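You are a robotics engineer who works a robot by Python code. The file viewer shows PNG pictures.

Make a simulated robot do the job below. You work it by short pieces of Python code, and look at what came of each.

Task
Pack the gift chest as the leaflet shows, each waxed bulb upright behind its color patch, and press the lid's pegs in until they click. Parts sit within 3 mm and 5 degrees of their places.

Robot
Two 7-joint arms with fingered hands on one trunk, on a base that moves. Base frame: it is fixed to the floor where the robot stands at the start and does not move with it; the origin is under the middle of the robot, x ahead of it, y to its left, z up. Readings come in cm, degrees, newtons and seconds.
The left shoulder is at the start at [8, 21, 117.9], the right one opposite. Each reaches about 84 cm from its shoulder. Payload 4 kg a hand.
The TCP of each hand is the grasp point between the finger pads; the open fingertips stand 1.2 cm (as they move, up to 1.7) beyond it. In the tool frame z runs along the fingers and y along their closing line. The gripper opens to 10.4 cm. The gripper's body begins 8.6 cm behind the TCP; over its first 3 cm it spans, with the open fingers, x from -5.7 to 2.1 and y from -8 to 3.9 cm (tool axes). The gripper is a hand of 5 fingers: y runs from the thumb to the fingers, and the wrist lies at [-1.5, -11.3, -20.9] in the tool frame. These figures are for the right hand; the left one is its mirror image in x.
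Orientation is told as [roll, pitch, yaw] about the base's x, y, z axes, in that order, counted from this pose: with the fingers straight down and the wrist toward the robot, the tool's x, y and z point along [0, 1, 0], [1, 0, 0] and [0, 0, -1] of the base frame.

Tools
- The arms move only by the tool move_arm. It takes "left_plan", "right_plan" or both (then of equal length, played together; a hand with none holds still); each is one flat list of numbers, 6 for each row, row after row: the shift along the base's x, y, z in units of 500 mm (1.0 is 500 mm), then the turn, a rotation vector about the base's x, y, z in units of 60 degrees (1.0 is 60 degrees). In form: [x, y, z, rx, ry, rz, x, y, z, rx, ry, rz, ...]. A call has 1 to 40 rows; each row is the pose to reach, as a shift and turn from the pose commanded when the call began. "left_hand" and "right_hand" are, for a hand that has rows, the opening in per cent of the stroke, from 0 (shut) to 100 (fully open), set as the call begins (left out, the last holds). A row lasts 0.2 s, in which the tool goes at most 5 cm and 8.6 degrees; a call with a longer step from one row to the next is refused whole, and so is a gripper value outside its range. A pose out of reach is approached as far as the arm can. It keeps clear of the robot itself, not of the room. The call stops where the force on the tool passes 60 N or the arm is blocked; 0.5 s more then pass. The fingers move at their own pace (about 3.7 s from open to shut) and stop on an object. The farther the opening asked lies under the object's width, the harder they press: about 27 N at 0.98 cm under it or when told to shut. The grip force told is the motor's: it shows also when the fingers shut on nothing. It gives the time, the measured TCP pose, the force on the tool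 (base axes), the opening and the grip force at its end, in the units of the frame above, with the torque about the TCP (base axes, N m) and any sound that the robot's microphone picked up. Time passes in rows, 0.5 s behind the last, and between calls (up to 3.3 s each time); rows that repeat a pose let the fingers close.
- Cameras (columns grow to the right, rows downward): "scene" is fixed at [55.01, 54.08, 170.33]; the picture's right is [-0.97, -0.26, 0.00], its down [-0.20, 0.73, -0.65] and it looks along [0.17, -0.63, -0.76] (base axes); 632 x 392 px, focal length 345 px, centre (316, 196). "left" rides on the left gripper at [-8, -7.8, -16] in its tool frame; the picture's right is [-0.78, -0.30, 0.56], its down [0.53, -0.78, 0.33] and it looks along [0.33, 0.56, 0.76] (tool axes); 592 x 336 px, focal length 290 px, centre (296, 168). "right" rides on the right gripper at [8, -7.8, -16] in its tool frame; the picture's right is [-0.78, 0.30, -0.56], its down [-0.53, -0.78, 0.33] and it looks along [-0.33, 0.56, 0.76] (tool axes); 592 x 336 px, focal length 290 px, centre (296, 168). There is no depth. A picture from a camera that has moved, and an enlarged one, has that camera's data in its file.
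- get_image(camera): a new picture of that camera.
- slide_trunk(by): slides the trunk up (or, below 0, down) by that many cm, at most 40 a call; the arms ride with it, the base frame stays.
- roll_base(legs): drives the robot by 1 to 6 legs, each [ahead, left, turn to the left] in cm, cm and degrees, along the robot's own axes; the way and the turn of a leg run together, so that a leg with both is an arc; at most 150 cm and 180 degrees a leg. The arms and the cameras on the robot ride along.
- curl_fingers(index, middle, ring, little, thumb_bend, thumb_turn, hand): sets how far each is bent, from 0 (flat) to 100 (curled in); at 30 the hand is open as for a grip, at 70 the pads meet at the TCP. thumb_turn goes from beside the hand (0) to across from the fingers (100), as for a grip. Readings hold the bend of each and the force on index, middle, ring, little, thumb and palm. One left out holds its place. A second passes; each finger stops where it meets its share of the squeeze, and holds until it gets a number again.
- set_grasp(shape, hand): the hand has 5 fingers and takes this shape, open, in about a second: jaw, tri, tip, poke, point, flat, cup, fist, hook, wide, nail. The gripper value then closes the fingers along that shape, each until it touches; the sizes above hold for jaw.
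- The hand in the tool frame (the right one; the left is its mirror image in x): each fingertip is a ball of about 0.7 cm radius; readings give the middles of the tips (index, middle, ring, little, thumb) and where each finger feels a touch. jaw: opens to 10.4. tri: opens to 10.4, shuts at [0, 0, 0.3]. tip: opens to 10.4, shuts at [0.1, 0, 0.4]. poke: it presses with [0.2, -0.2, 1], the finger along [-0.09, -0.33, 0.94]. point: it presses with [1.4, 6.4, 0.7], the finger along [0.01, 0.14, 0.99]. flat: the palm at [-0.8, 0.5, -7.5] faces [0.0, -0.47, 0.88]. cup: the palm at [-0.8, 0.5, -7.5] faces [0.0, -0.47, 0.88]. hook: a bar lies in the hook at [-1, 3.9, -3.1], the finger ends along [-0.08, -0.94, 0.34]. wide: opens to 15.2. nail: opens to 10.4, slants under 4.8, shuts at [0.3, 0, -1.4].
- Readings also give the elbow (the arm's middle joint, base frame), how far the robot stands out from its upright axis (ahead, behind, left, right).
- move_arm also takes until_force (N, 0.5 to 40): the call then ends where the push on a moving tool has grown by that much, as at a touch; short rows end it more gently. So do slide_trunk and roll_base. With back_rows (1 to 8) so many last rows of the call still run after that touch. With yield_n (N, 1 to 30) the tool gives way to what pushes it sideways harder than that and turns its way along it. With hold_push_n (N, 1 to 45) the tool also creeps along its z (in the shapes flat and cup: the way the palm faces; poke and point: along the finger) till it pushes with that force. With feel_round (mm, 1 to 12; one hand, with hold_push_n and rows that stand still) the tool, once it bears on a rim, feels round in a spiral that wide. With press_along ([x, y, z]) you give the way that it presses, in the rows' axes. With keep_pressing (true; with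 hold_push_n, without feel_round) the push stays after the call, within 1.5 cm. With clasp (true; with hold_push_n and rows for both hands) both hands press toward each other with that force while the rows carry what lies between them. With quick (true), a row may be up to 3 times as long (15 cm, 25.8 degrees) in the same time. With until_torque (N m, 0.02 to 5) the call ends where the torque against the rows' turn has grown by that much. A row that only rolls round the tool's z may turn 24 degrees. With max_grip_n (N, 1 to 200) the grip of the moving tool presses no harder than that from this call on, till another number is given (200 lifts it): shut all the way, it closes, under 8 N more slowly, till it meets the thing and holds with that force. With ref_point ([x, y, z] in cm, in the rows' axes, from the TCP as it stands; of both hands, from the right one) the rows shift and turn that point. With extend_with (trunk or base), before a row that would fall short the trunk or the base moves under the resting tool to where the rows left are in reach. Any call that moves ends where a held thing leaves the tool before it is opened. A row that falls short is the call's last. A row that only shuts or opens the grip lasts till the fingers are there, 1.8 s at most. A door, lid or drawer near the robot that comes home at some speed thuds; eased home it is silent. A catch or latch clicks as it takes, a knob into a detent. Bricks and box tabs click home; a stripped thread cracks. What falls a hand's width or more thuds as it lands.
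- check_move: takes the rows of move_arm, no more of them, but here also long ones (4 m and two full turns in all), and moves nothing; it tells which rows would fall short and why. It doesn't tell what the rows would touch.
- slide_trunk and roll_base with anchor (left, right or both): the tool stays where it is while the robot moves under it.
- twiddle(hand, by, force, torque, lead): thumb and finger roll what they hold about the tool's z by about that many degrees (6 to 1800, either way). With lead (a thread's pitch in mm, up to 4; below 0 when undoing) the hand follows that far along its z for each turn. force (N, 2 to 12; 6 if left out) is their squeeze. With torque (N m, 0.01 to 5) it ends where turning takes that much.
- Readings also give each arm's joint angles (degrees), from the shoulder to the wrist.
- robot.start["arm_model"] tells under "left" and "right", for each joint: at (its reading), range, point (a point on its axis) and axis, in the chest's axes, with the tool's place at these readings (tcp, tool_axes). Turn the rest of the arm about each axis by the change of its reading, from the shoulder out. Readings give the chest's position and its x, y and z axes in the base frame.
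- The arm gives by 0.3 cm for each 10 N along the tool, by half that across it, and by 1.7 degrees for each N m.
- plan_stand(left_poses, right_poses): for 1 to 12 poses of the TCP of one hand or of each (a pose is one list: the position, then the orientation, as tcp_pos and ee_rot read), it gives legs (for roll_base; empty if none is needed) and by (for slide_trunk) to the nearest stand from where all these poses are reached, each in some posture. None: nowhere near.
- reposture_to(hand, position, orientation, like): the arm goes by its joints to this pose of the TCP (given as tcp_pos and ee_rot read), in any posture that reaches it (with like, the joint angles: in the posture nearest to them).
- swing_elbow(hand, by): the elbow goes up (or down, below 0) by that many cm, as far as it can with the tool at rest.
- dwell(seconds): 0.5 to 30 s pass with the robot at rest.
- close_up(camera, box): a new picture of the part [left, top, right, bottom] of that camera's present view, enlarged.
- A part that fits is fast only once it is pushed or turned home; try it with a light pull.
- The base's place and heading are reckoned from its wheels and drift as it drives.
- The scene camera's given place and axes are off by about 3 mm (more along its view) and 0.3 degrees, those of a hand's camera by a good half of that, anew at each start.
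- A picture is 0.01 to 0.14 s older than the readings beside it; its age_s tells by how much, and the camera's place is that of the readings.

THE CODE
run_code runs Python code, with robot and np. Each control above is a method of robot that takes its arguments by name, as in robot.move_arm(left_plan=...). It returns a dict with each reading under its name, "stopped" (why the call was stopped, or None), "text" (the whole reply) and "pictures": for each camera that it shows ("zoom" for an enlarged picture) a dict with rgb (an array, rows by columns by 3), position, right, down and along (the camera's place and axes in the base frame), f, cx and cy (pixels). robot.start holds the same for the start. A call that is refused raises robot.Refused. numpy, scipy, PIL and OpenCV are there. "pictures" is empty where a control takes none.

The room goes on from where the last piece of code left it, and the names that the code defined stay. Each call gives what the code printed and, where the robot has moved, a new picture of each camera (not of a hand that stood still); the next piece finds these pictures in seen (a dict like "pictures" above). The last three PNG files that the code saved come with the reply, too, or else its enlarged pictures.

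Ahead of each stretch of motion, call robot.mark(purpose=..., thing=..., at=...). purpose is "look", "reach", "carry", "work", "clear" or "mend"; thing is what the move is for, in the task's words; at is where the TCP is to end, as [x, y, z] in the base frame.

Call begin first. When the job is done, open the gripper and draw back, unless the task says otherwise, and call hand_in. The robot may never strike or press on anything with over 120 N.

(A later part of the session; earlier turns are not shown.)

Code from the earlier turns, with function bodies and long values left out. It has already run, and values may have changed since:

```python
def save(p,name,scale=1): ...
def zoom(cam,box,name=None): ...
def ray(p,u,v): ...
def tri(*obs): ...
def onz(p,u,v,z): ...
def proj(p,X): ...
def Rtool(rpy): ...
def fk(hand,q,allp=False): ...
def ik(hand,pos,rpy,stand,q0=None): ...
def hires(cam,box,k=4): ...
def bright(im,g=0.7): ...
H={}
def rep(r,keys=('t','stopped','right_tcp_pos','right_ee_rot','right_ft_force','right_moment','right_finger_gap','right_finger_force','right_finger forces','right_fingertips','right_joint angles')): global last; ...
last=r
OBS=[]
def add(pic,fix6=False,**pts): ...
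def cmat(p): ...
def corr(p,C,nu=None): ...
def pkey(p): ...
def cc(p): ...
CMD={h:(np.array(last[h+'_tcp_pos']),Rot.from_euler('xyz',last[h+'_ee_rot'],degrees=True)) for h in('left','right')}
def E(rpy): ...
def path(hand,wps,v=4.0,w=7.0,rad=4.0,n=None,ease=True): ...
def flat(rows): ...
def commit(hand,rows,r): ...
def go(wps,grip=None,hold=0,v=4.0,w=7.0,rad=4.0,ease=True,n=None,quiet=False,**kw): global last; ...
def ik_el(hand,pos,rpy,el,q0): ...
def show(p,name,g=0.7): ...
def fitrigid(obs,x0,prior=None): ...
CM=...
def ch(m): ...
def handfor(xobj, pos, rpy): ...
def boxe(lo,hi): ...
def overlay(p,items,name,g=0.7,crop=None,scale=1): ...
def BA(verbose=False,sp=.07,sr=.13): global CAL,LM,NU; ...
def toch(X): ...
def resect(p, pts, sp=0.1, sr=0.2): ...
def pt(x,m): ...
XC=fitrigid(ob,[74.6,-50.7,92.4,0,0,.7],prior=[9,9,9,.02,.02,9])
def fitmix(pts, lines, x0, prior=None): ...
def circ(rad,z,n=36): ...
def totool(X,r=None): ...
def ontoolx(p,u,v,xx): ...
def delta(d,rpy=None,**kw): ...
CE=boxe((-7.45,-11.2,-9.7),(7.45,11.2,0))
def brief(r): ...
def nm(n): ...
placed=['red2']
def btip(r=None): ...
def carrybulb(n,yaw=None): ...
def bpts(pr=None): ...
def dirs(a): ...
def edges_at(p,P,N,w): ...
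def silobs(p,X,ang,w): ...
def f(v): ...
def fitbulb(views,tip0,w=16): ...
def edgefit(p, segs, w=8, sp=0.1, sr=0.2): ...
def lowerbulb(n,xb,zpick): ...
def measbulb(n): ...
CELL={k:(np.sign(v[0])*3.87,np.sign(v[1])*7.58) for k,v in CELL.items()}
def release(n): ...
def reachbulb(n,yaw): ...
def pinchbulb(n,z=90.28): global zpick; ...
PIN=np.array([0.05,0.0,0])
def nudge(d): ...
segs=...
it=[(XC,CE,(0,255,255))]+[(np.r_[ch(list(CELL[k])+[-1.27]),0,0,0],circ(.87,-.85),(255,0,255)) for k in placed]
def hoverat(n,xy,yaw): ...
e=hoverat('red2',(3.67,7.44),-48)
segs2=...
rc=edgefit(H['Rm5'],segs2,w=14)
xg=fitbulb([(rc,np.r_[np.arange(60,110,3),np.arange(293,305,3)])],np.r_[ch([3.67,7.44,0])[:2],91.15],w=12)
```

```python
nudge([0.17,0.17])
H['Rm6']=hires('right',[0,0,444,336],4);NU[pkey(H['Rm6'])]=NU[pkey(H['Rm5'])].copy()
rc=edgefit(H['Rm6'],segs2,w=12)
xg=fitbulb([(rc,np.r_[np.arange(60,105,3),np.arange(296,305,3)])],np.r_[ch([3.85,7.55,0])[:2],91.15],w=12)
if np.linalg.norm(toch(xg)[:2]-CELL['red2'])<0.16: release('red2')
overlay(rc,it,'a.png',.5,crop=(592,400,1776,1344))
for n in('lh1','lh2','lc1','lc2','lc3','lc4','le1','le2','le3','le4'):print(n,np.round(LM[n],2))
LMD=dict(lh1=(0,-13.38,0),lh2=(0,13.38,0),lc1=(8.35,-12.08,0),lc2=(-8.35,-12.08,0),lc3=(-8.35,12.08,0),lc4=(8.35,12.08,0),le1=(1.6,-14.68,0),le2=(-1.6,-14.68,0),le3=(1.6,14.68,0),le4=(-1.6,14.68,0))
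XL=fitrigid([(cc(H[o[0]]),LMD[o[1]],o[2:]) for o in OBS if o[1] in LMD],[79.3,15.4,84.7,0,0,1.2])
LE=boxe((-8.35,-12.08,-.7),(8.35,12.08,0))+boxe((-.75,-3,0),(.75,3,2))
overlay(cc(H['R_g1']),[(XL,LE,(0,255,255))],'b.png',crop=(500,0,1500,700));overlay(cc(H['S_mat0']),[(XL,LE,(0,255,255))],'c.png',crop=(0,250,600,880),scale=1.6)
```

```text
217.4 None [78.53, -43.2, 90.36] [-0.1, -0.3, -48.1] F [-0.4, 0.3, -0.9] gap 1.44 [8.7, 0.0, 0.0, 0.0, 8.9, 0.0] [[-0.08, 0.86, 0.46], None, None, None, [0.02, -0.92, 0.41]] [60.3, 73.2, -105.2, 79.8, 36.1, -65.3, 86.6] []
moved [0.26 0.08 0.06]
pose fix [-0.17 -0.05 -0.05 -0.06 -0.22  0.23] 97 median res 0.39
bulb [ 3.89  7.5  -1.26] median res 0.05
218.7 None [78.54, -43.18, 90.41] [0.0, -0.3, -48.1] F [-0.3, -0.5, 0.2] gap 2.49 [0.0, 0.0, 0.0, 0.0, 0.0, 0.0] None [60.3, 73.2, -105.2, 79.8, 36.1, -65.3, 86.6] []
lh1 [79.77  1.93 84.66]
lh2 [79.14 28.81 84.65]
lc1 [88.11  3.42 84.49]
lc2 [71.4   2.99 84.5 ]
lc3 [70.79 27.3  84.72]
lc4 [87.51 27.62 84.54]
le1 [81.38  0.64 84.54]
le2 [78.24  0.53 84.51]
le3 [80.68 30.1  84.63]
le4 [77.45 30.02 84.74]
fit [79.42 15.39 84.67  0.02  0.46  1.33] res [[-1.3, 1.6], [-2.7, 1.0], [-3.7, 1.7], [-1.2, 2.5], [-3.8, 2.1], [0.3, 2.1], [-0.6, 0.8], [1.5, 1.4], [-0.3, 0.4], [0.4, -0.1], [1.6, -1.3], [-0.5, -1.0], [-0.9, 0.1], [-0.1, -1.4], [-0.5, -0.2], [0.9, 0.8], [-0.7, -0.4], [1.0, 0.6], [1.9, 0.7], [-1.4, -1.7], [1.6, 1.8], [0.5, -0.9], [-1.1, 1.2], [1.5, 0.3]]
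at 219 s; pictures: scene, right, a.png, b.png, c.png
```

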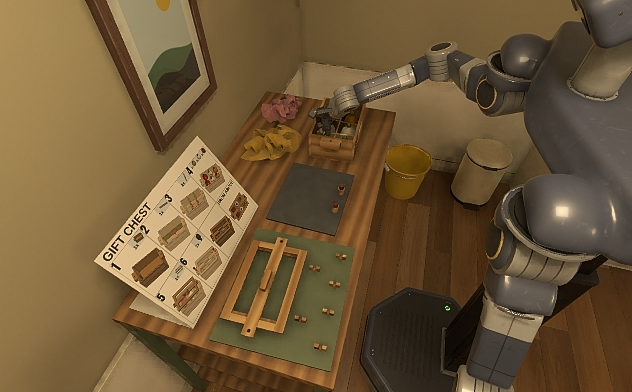

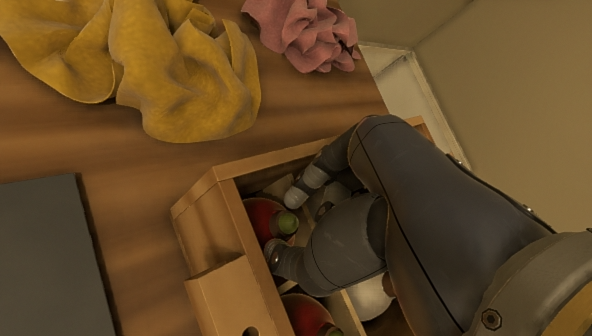

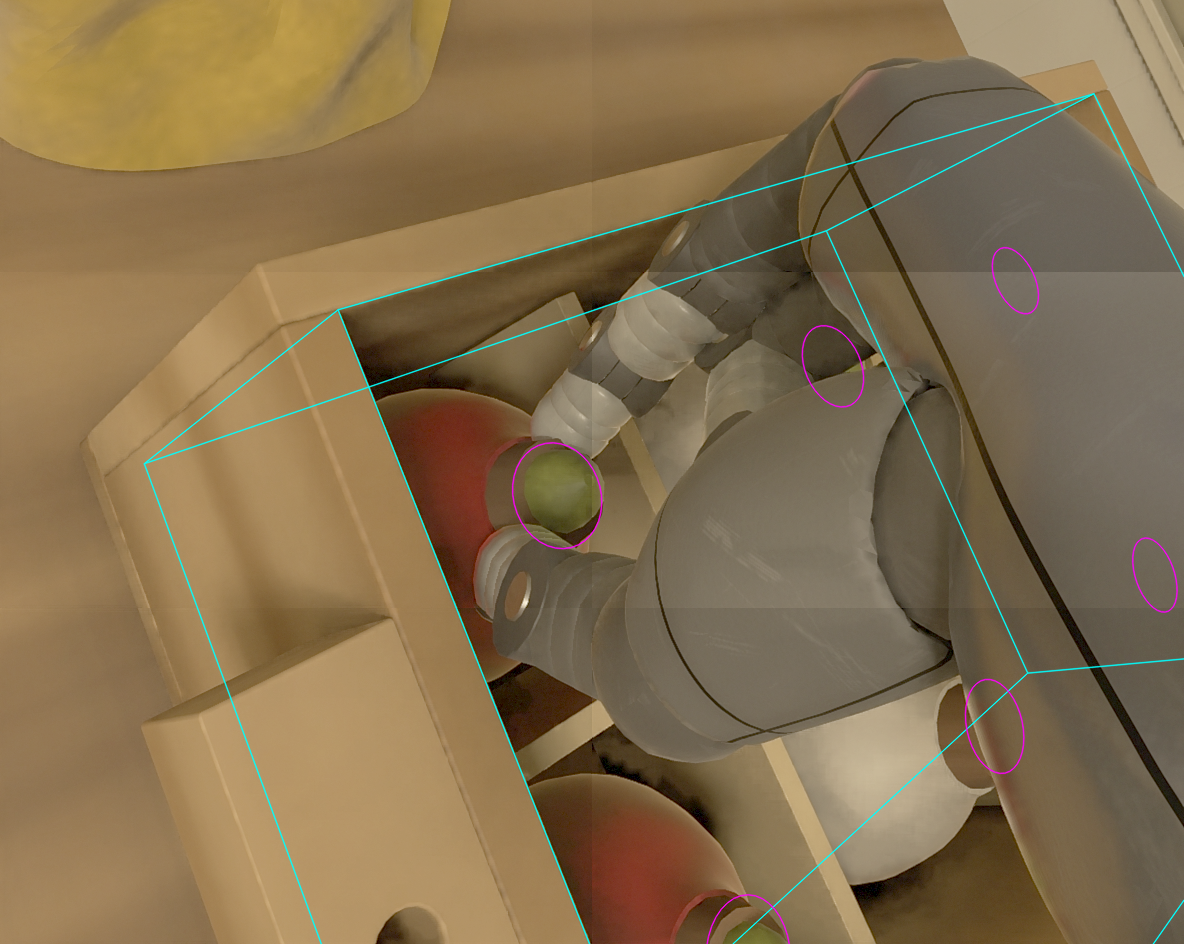

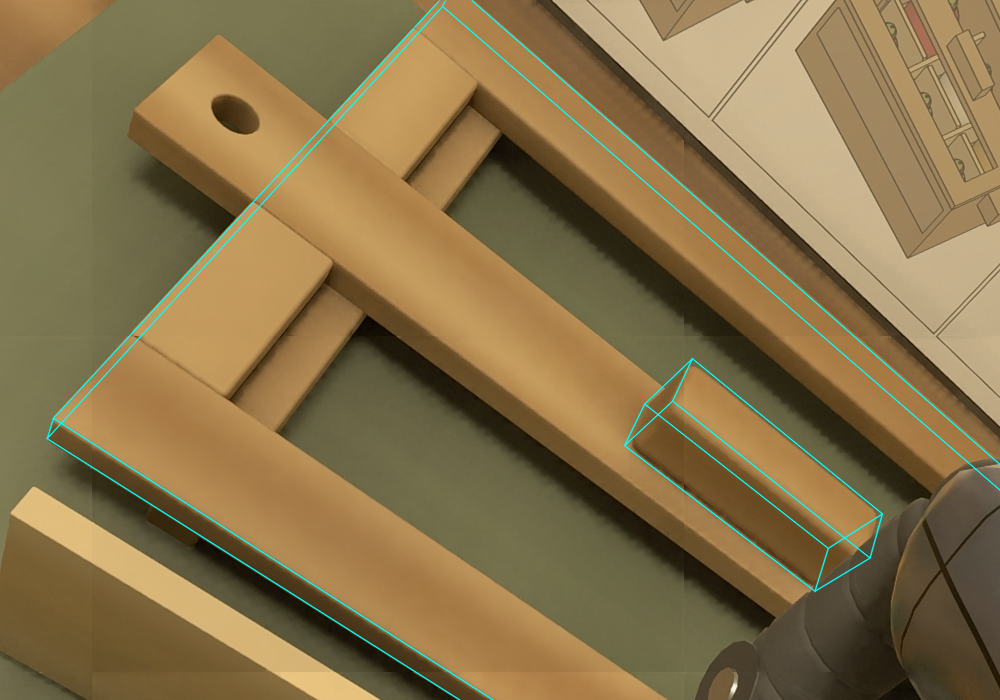

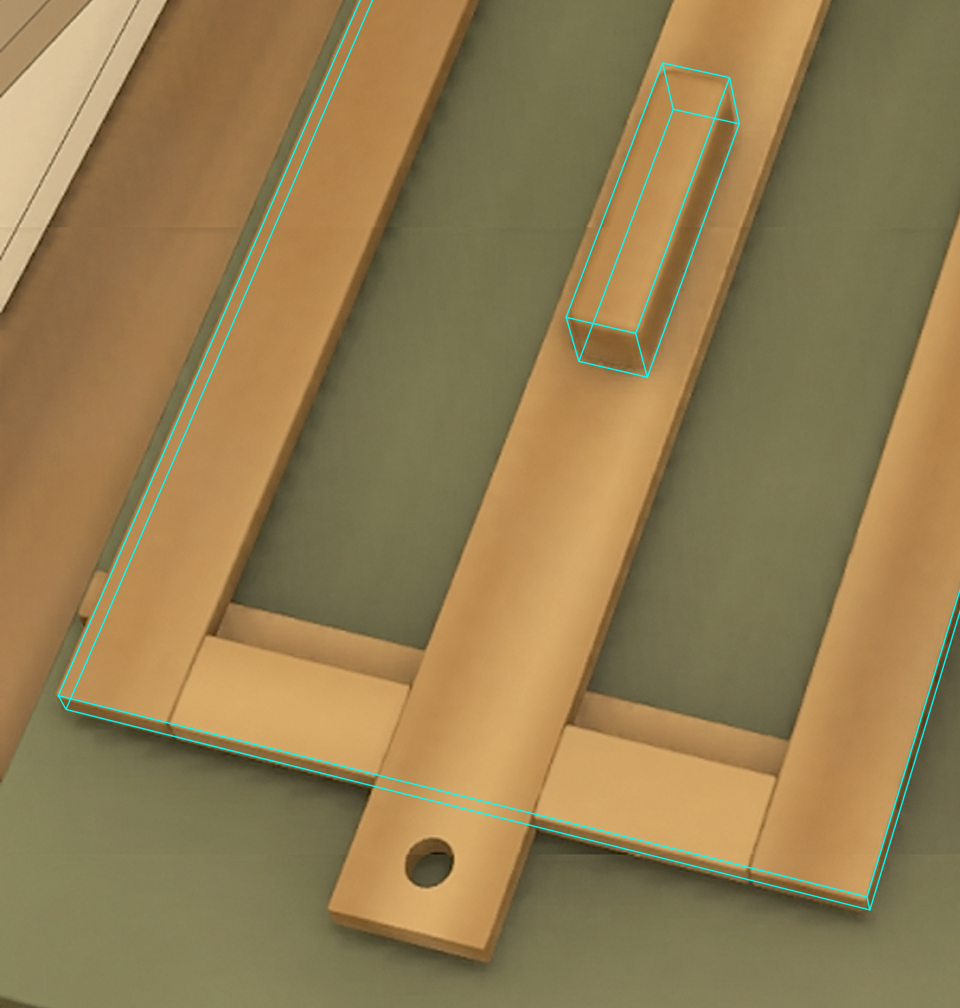

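```python
p,Rn=CMD['right']
r=go([([p[0],p[1],97],Rn)],v=3,quiet=True);brief(r)
g=XL[:3]+[0,0.2,1.4]
robot.mark(purpose='reach',thing='lid',at=g.tolist())
r=robot.set_grasp(shape='tri',hand='right');print(r['right_fingertips'])
r=go([(g+[0,0,10],[0,-2,1.3]),(g+[0,0,3],[0,-2,1.3])],grip=30,rad=6)
H['R_l1']=hires('right',[0,0,444,336],4);H['S_l1']=hires('scene',[295,68,374,165],8)
overlay(cc(H['R_l1']),[(XL,LE,(0,255,255))],'a.png');overlay(cc(H['S_l1']),it,'b.png',scale=2,crop=(100,200,600,700))
```

```text
220.1 None [78.31, -43.05, 97.03] [0.0, -0.3, -48.1] F [0.5, 0.3, 0.4] gap 2.51 [0.1, 0.1, 0.0, 0.0, 0.1, 0.1] None [61.9, 79.7, -99.8, 85.8, 42.5, -71.8, 83.2] []
[[0.78, 5.8, 0.31], [-0.89, 5.56, 0.37], [-2.53, -0.67, -5.45], [-3.64, -0.82, -6.22], [-0.04, -5.84, 0.27]]
t 225.2
stopped None
right_tcp_pos [79.52, 15.51, 88.98]
right_ee_rot [0.1, -2.3, 1.5]
right_ft_force [0.2, 0.1, -0.2]
right_moment [-0.01, 0.0, -0.01]
right_finger_gap 3.16
right_finger_force 0.2
right_finger forces [0.0, 0.0, 0.0, 0.1, 0.0, 0.0]
right_fingertips [[0.78, 2.32, 0.41], [-0.89, 2.23, 0.38], [-2.53, -0.67, -5.45], [-3.64, -0.82, -6.22], [-0.12, -2.38, 0.32]]
right_joint angles [-22.6, 70.6, -95.1, 43.3, 38.6, -61.7, 83.7]
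* right joints allow a turn about the tool's z of [30.0, -50.0]
cmd [79.42 15.59 89.07] [ 0.  -2.   1.3]
at 225 s; pictures: scene, right, a.png, b.png
```

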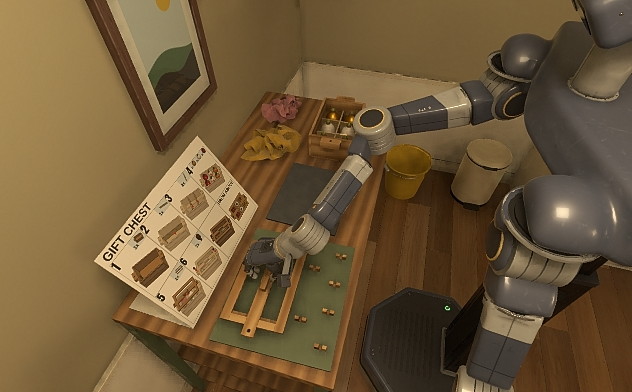

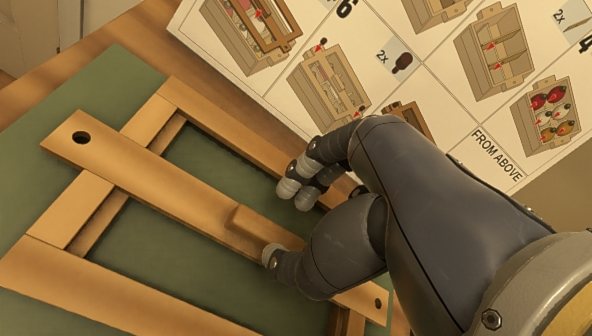

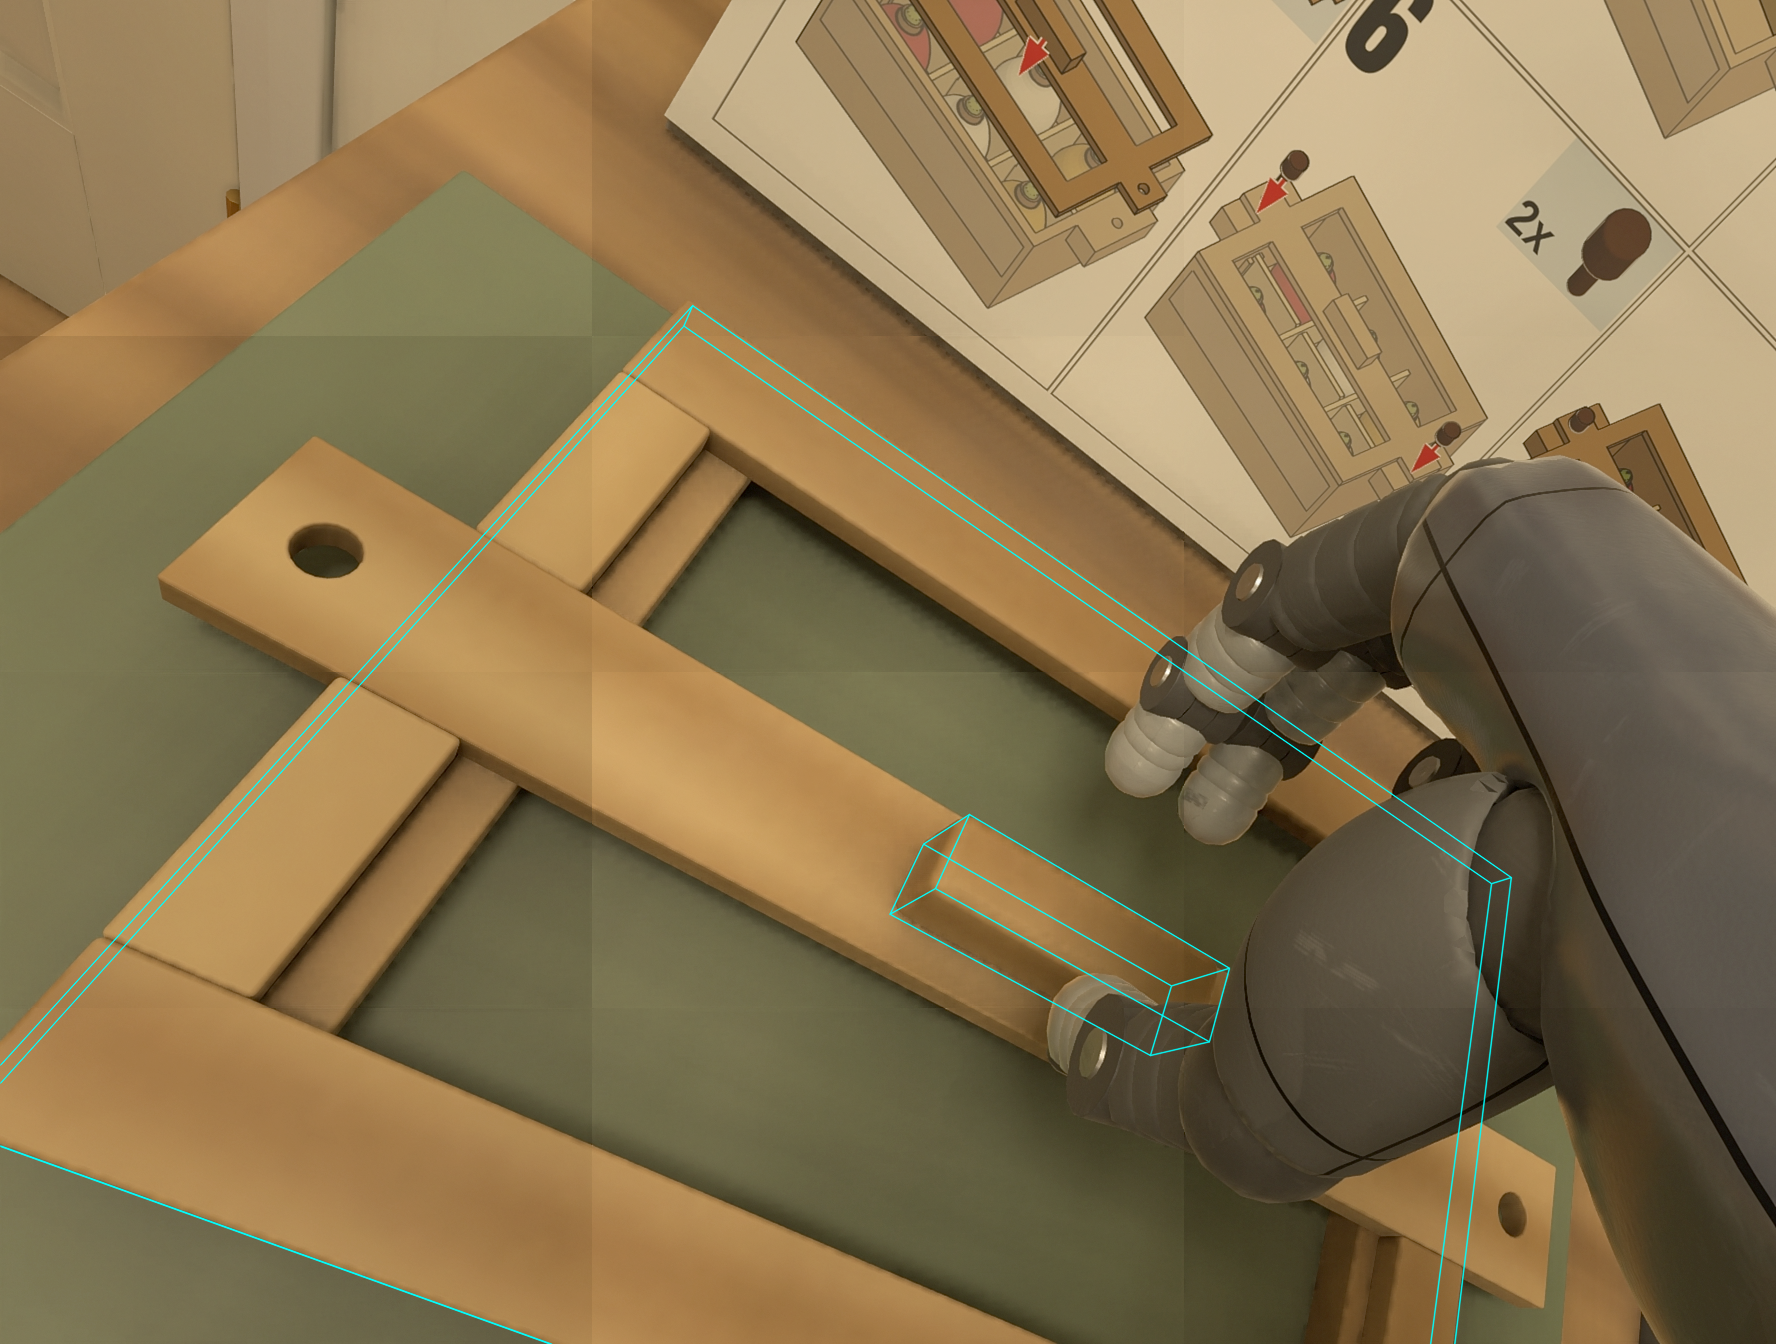

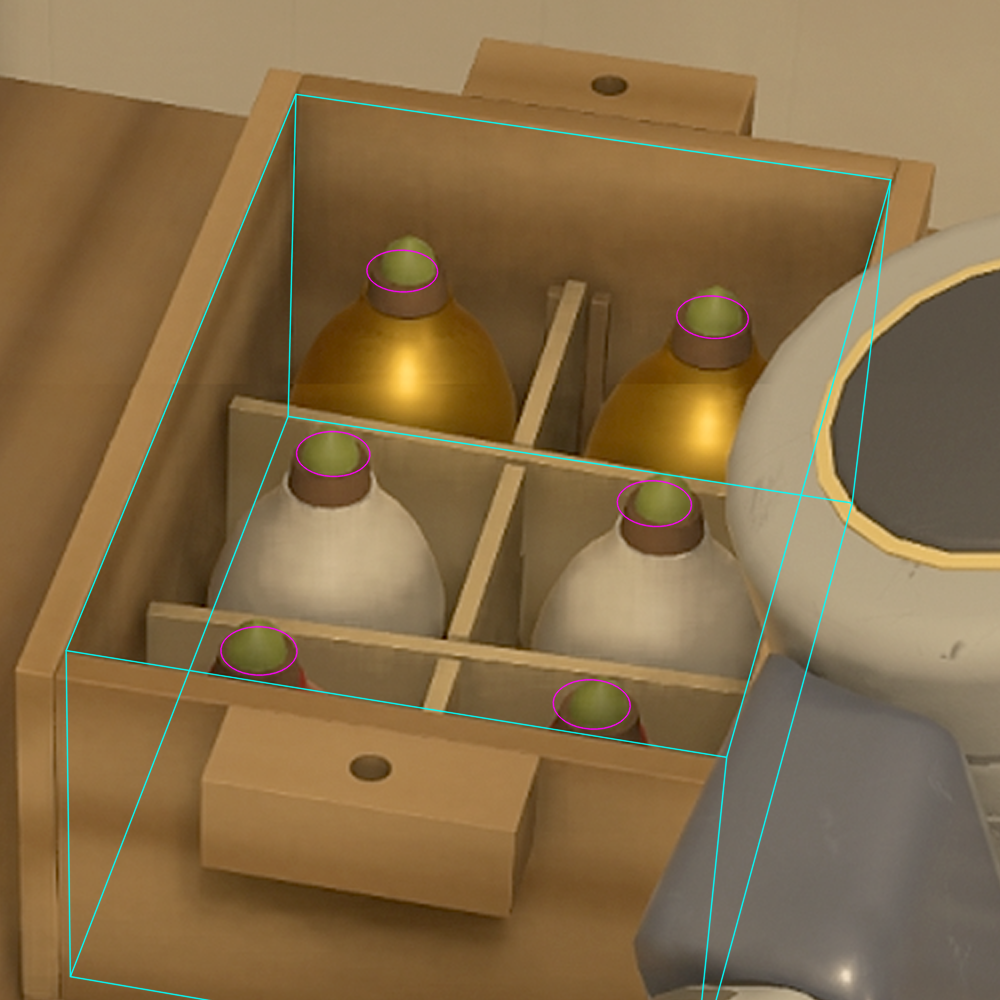

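```python
rc=cc(H['R_l1']);a,b=onz(rc,326,550,84.65),onz(rc,1512,1214,84.65);print(a,b,(a+b)/2)
w=np.r_[((a+b)/2)[:2]+[0.0,-0.05],86.17]
r=delta(w-np.array(last['right_tcp_pos']),v=1.5,quiet=True);brief(r)
r=go([],grip=0,max_grip_n=16)
H['R_l2']=hires('right',[0,0,444,336],4);show(H['R_l2'],'a.png')
```

```text
[79.18 28.96 84.65] [79.77  2.01 84.65] [79.475 15.485 84.65 ]
227.0 None [79.5, 15.37, 86.2] [0.2, -2.3, 1.4] F [1.5, 0.7, 0.8] gap 3.16 [0.0, 0.1, 0.0, 0.0, 0.0, 0.0] None [-24.1, 67.7, -95.1, 39.6, 36.8, -58.5, 84.5] []
t 228.7
stopped None
right_tcp_pos [79.47, 15.39, 86.18]
right_ee_rot [0.2, -2.3, 1.5]
right_ft_force [0.4, 0.4, -0.4]
right_moment [-0.03, 0.0, 0.05]
right_finger_gap 1.02
right_finger_force 16.1
right_finger forces [6.7, 7.9, 0.1, 0.0, 14.5, 0.0]
right_fingertips [[0.8, 1.11, 0.4], [-0.91, 1.08, 0.39], [-2.45, -0.7, -5.99], [-3.68, -0.73, -6.65], [0.03, -1.49, 0.35]]
right_joint angles [-24.1, 67.7, -95.1, 39.6, 36.8, -58.5, 84.5]
* left_mean force [-0.04, -0.03, -0.08]
* right_mean force [0.2, 0.11, 0.25]
* right_touch [[0.78, 0.56, 0.45], [-0.92, 0.58, 0.38], None, None, [-0.03, -1.01, 0.35]]
* right joints allow a turn about the tool's z of [30.0, -50.0]
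cmd [79.37 15.51 86.26] [ 0.  -2.   1.3]
at 229 s; pictures: scene, right, a.png
```

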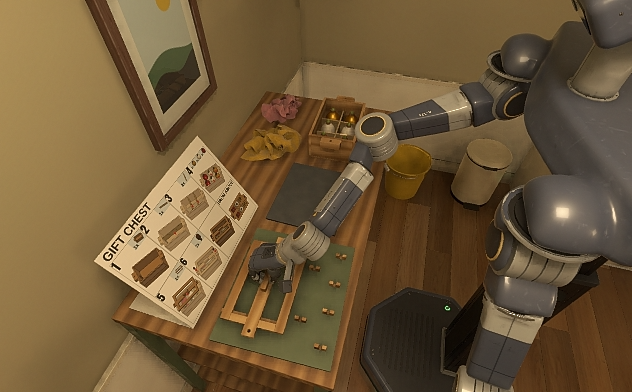

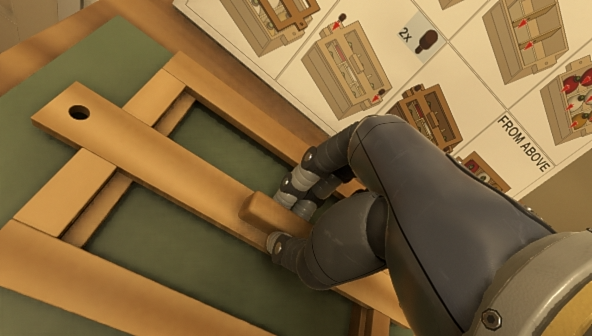

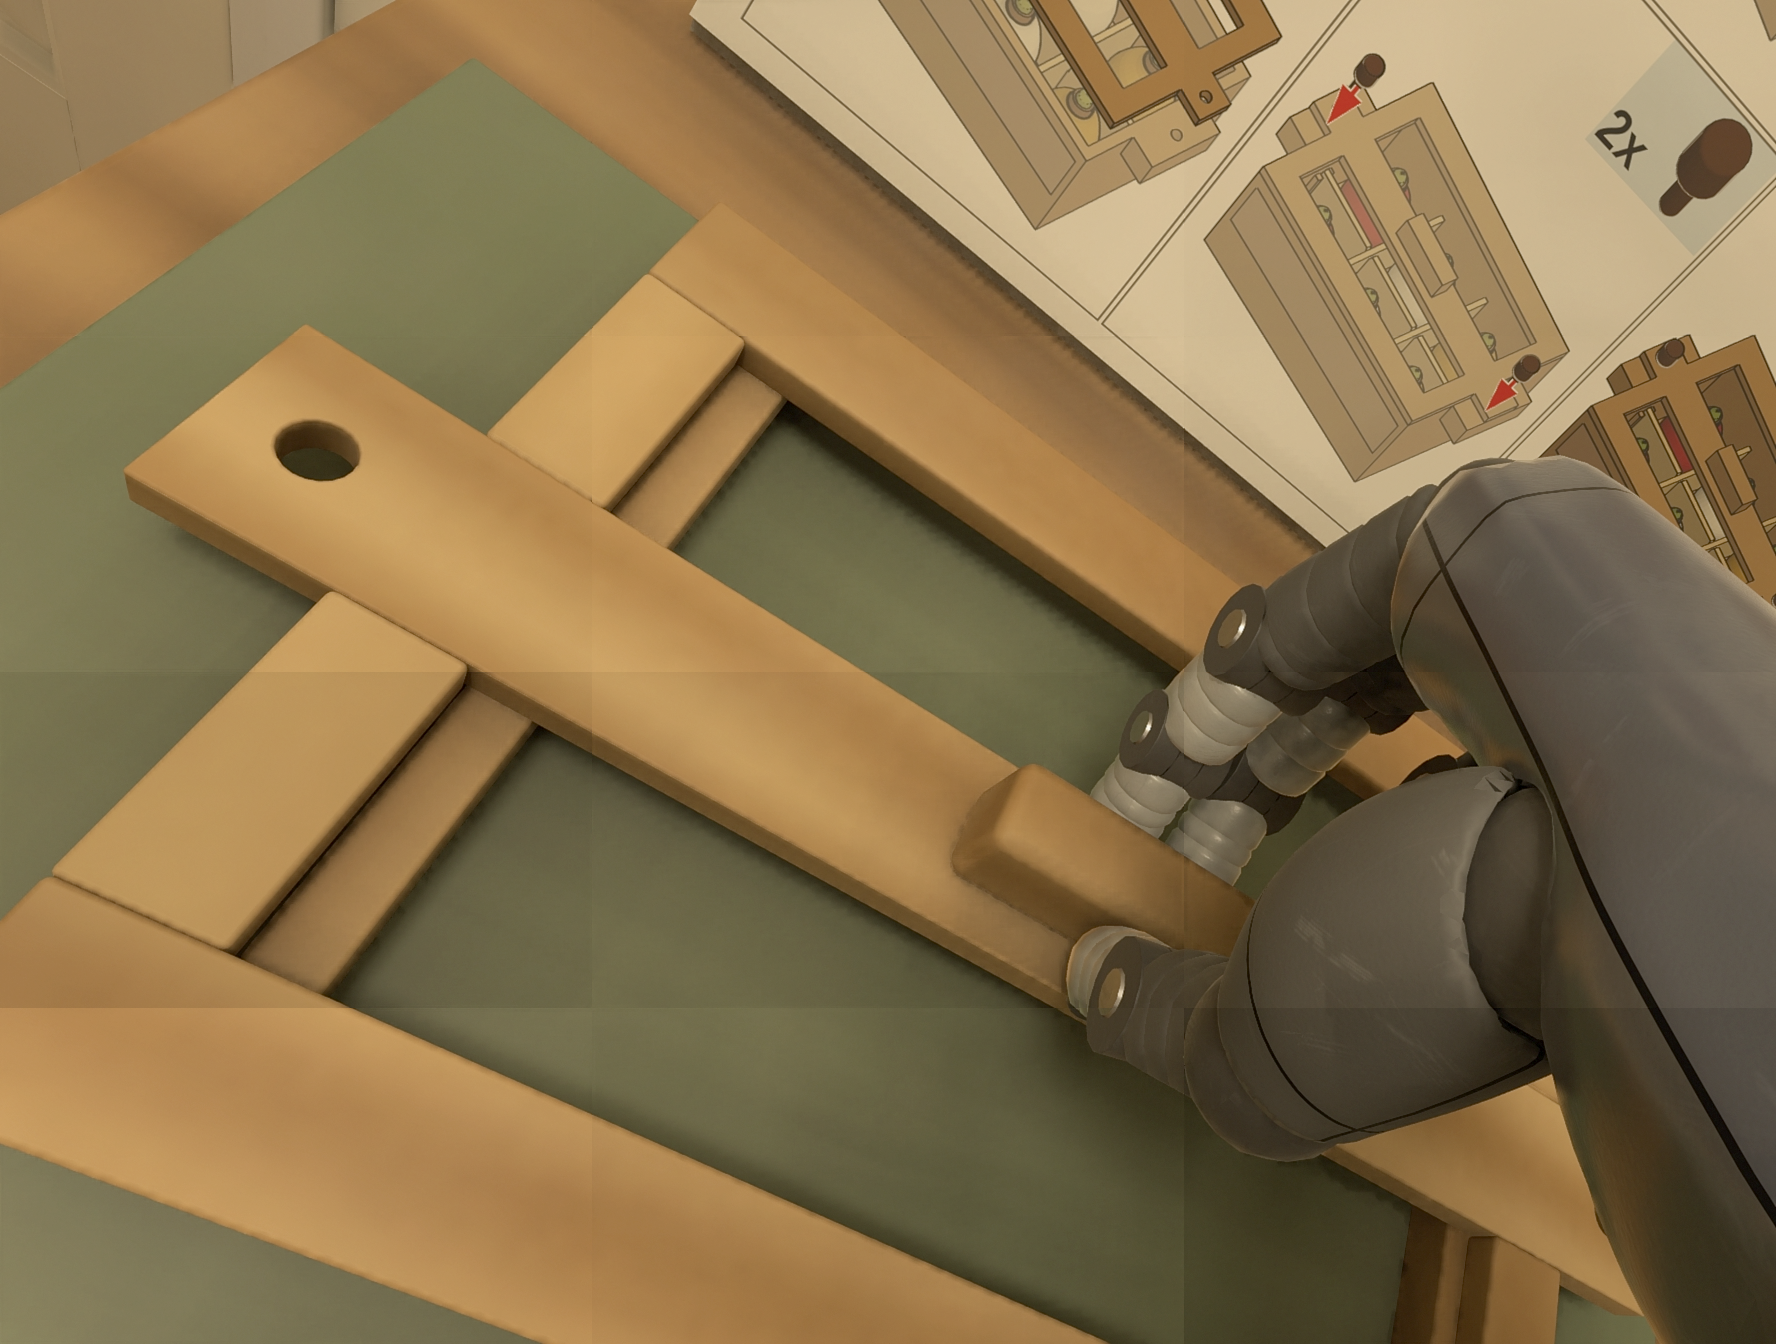

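```python
p,Rn=CMD['right'];tg=ch([0,0,2.3])
robot.mark(purpose='carry',thing='lid',at=tg.tolist())
r=go([([p[0]-0.5,p[1],99.5],Rn),([tg[0],tg[1],99.5],[0,-2,0.75]),([tg[0],tg[1],96.8],[0,-2,0.75])],v=2.8,rad=6)
H['R_l3']=hires('right',[0,0,444,336],4);H['S_l3']=hires('scene',[302,68,381,165],8)
show(H['R_l3'],'a.png',.6);overlay(cc(H['S_l3']),[],'b.png',scale=2,crop=(0,120,560,720))
```

```text
t 235.9
stopped None
right_tcp_pos [74.7, -50.77, 96.89]
right_ee_rot [-0.1, -2.3, 0.8]
right_ft_force [0.1, -1.1, -1.9]
right_moment [0.01, 0.0, 0.01]
right_finger_gap 0.96
right_finger_force 16.8
right_finger forces [7.3, 7.6, 0.0, 0.0, 15.0, 0.0]
right_fingertips [[0.8, 1.11, 0.4], [-0.91, 1.08, 0.39], [-2.49, -0.48, -6.49], [-3.72, -0.59, -7.07], [0.03, -1.49, 0.35]]
right_joint angles [82.7, 83.1, -103.8, 78.3, 90.2, -35.8, -6.7]
* right_touch [[0.86, 0.65, 0.4], [-0.91, 0.65, 0.45], None, None, [-0.03, -1.06, 0.35]]
* right joints allow a turn about the tool's z of [0.0, -90.0]
cmd [ 74.61 -50.73  96.8 ] [ 0.   -2.    0.75]
at 236 s; pictures: scene, right, a.png, b.png
```

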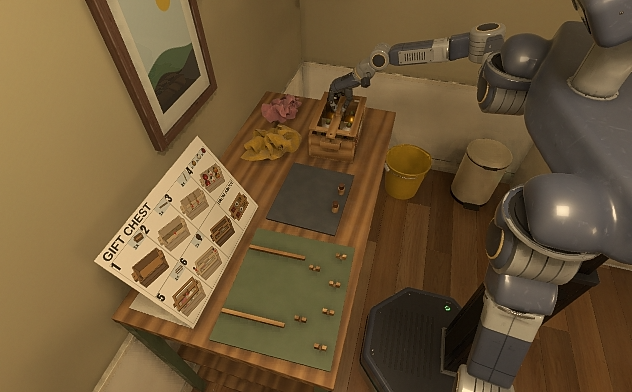

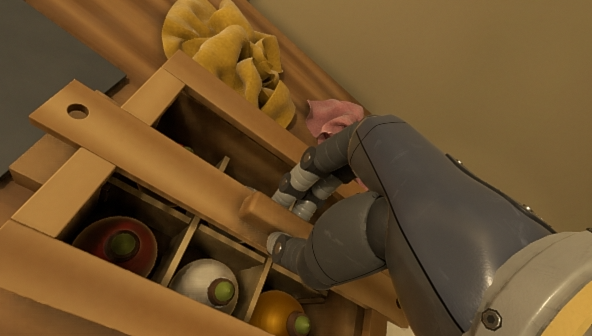

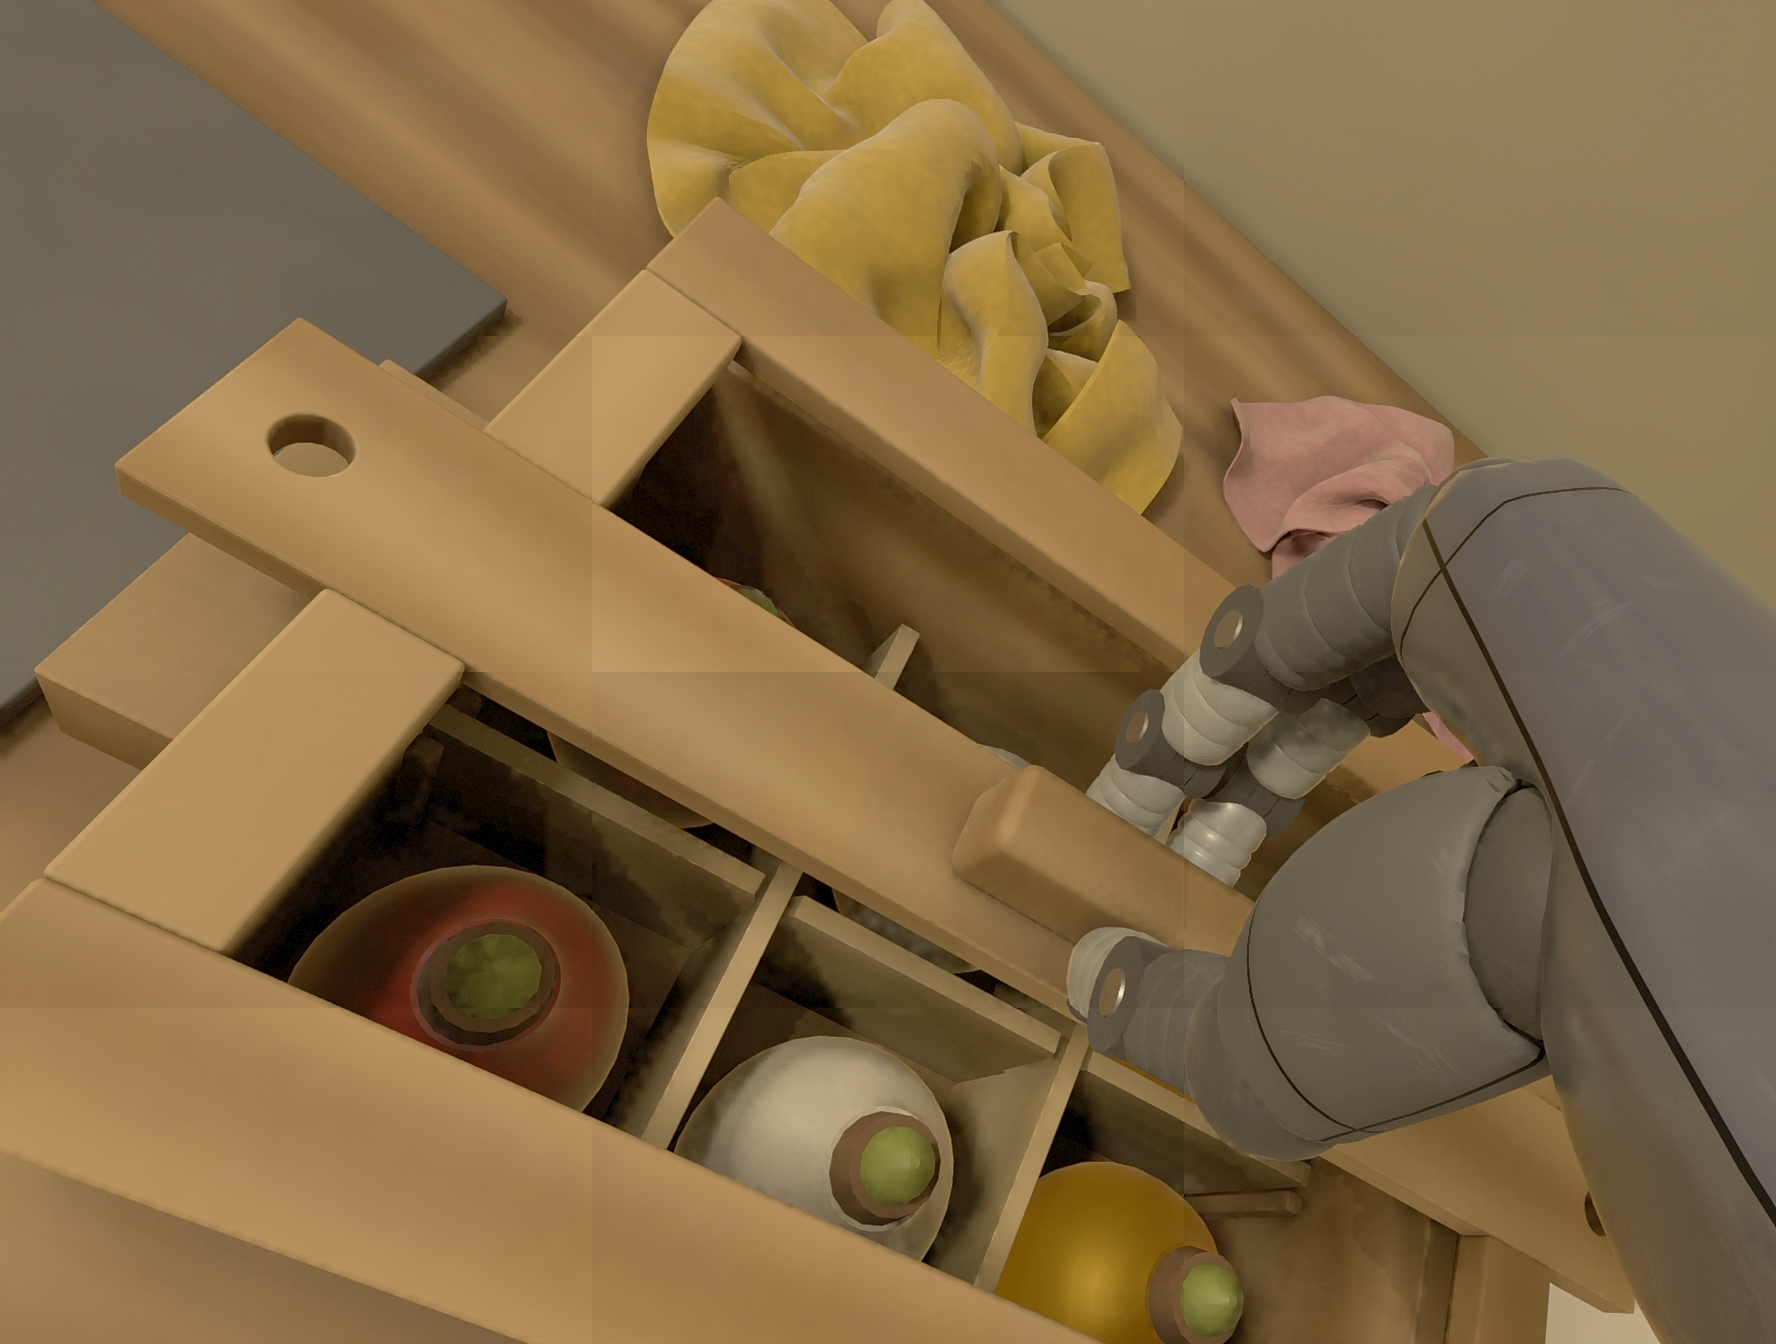

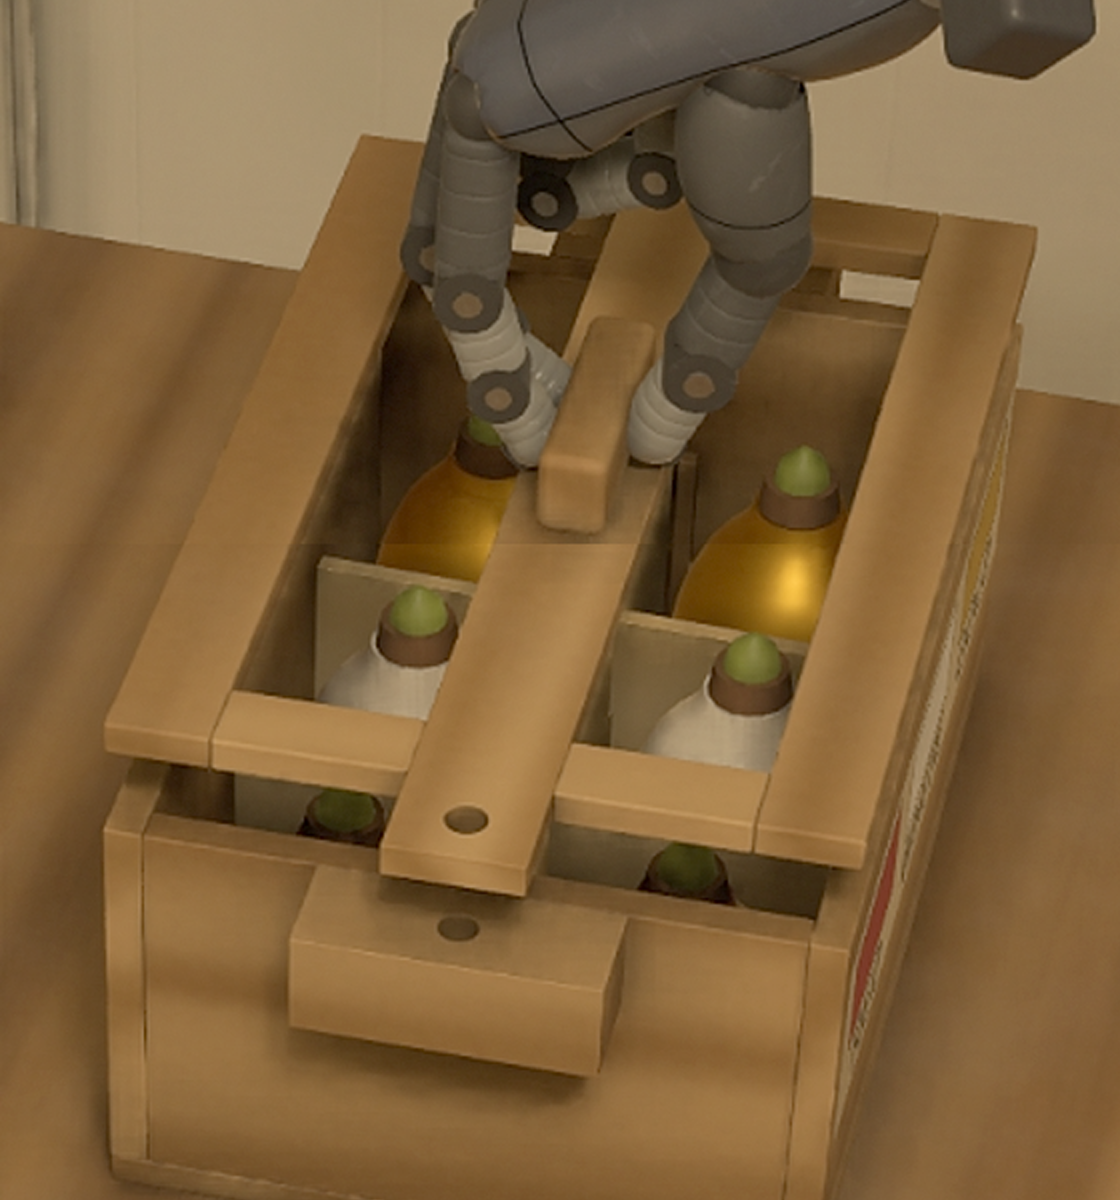

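```python
rc=resect(H['R_l3'],[(ch(CM['lug1']),(386,359)),(ch(CM['lug2']),(35,671)),(ch((-3.48,14.65,-2.45)),(58,730)),(ch((-4.05,0.0,-1.26)),(914,1163)),(ch((7.3,3.98,-4.11)),(921,635))]);sc=cc(H['S_l3'])
print('chest holes in scene',proj(sc,ch(CM['hole'])),proj(sc,ch(CM['hole2'])),[np.round(proj(sc,ch(CM[k])),1) for k in('c_nf','c_nr','c_fr','c_ff')])
oS=[(sc,LMD[k],(u/2,120+v/2)) for k,(u,v) in dict(lh2=(465,820),lc4=(105,722),lc3=(865,842),lc2=(1037,228),lc1=(361,134),le3=(381,846),le4=(527,869)).items()]
oR=[(rc,LMD[k],uv) for k,uv in dict(lh2=(311,445),le3=(301,318),le4=(116,463),lc4=(719,197),le2=(1635,1312)).items()]
x=fitrigid(oS+oR,[74.6,-50.7,95.3,0,0,0.8]);print(toch(x[:3]),toch(pt(x,LMD['lh2'])),toch(pt(x,LMD['lh1'])),XC)
x2=fitrigid(oR,x,prior=[1,1,1,.3,.3,3]);print(toch(pt(x2,LMD['lh2'])),toch(pt(x2,LMD['lh1'])))
```

```text
resect [ 0.01 -0.02 -0.09 -0.03 -0.06  0.12] [[2.9, -0.6], [-2.2, 0.7], [0.8, 1.7], [-0.9, -1.8], [-0.5, -0.4]]
chest holes in scene [229.72244963 582.80019263] [347.89716988 244.01253211] [array([ 52.4, 534.3]), array([424.2, 594.7]), array([510.5, 282.5]), array([178.5, 235. ])]
fit [ 74.58 -50.65  95.3    0.4    0.42   0.83] res [[0.0, -0.1], [-0.8, 1.8], [-1.5, -0.3], [-1.3, -1.7], [-1.0, 0.4], [-1.4, -0.1], [-0.8, -0.2], [3.5, 1.2], [0.6, -2.0], [-2.7, 2.2], [-1.5, -1.7], [-0.6, 2.1]]
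[-0.03  0.08  2.89] [-0.04 13.46  2.98] [ -0.02 -13.3    2.79] [ 74.61178397 -50.73150763  92.41200199  -0.01995395   0.00376892
   0.77583451]
fit [ 74.62 -50.59  95.25  -0.03   0.34   0.66] res [[3.1, 0.2], [0.8, -1.5], [-1.3, 1.0], [-3.0, -0.6], [-0.2, 0.9]]
[ 0.04 13.52  2.83] [ -0.01 -13.24   2.84]
at 236 s; pictures: none, as the robot has not moved
```

```python
xm=(x+x2)/2
p1,Rn=handfor(xm,ch([0,0,1.05]),[0,0,XC[5]])
r=go([(p1,Rn)],v=0.4,w=1,until_force=3,quiet=True);brief(r)
def lidpics(k):
    H['R_'+k]=hires('right',[0,0,444,336],4);H['S_'+k]=hires('scene',[302,68,381,165],8)
    show(H['R_'+k],'a.png',.6);overlay(cc(H['S_'+k]),[],'b.png',scale=2,crop=(0,120,560,720))
lidpics('l4')
```

```text
237.8 None [74.51, -50.92, 94.87] [-0.1, -2.3, 0.8] F [0.2, -0.4, -1.1] gap 0.92 [7.7, 8.5, 0.0, 0.0, 16.0, 0.0] [[0.78, 0.59, 0.38], [-0.8, 0.61, 0.36], None, None, [0.0, -0.99, 0.28]] [82.4, 80.6, -104.5, 76.7, 89.1, -34.5, -7.9] []
at 238 s; pictures: scene, right, a.png, b.png
```

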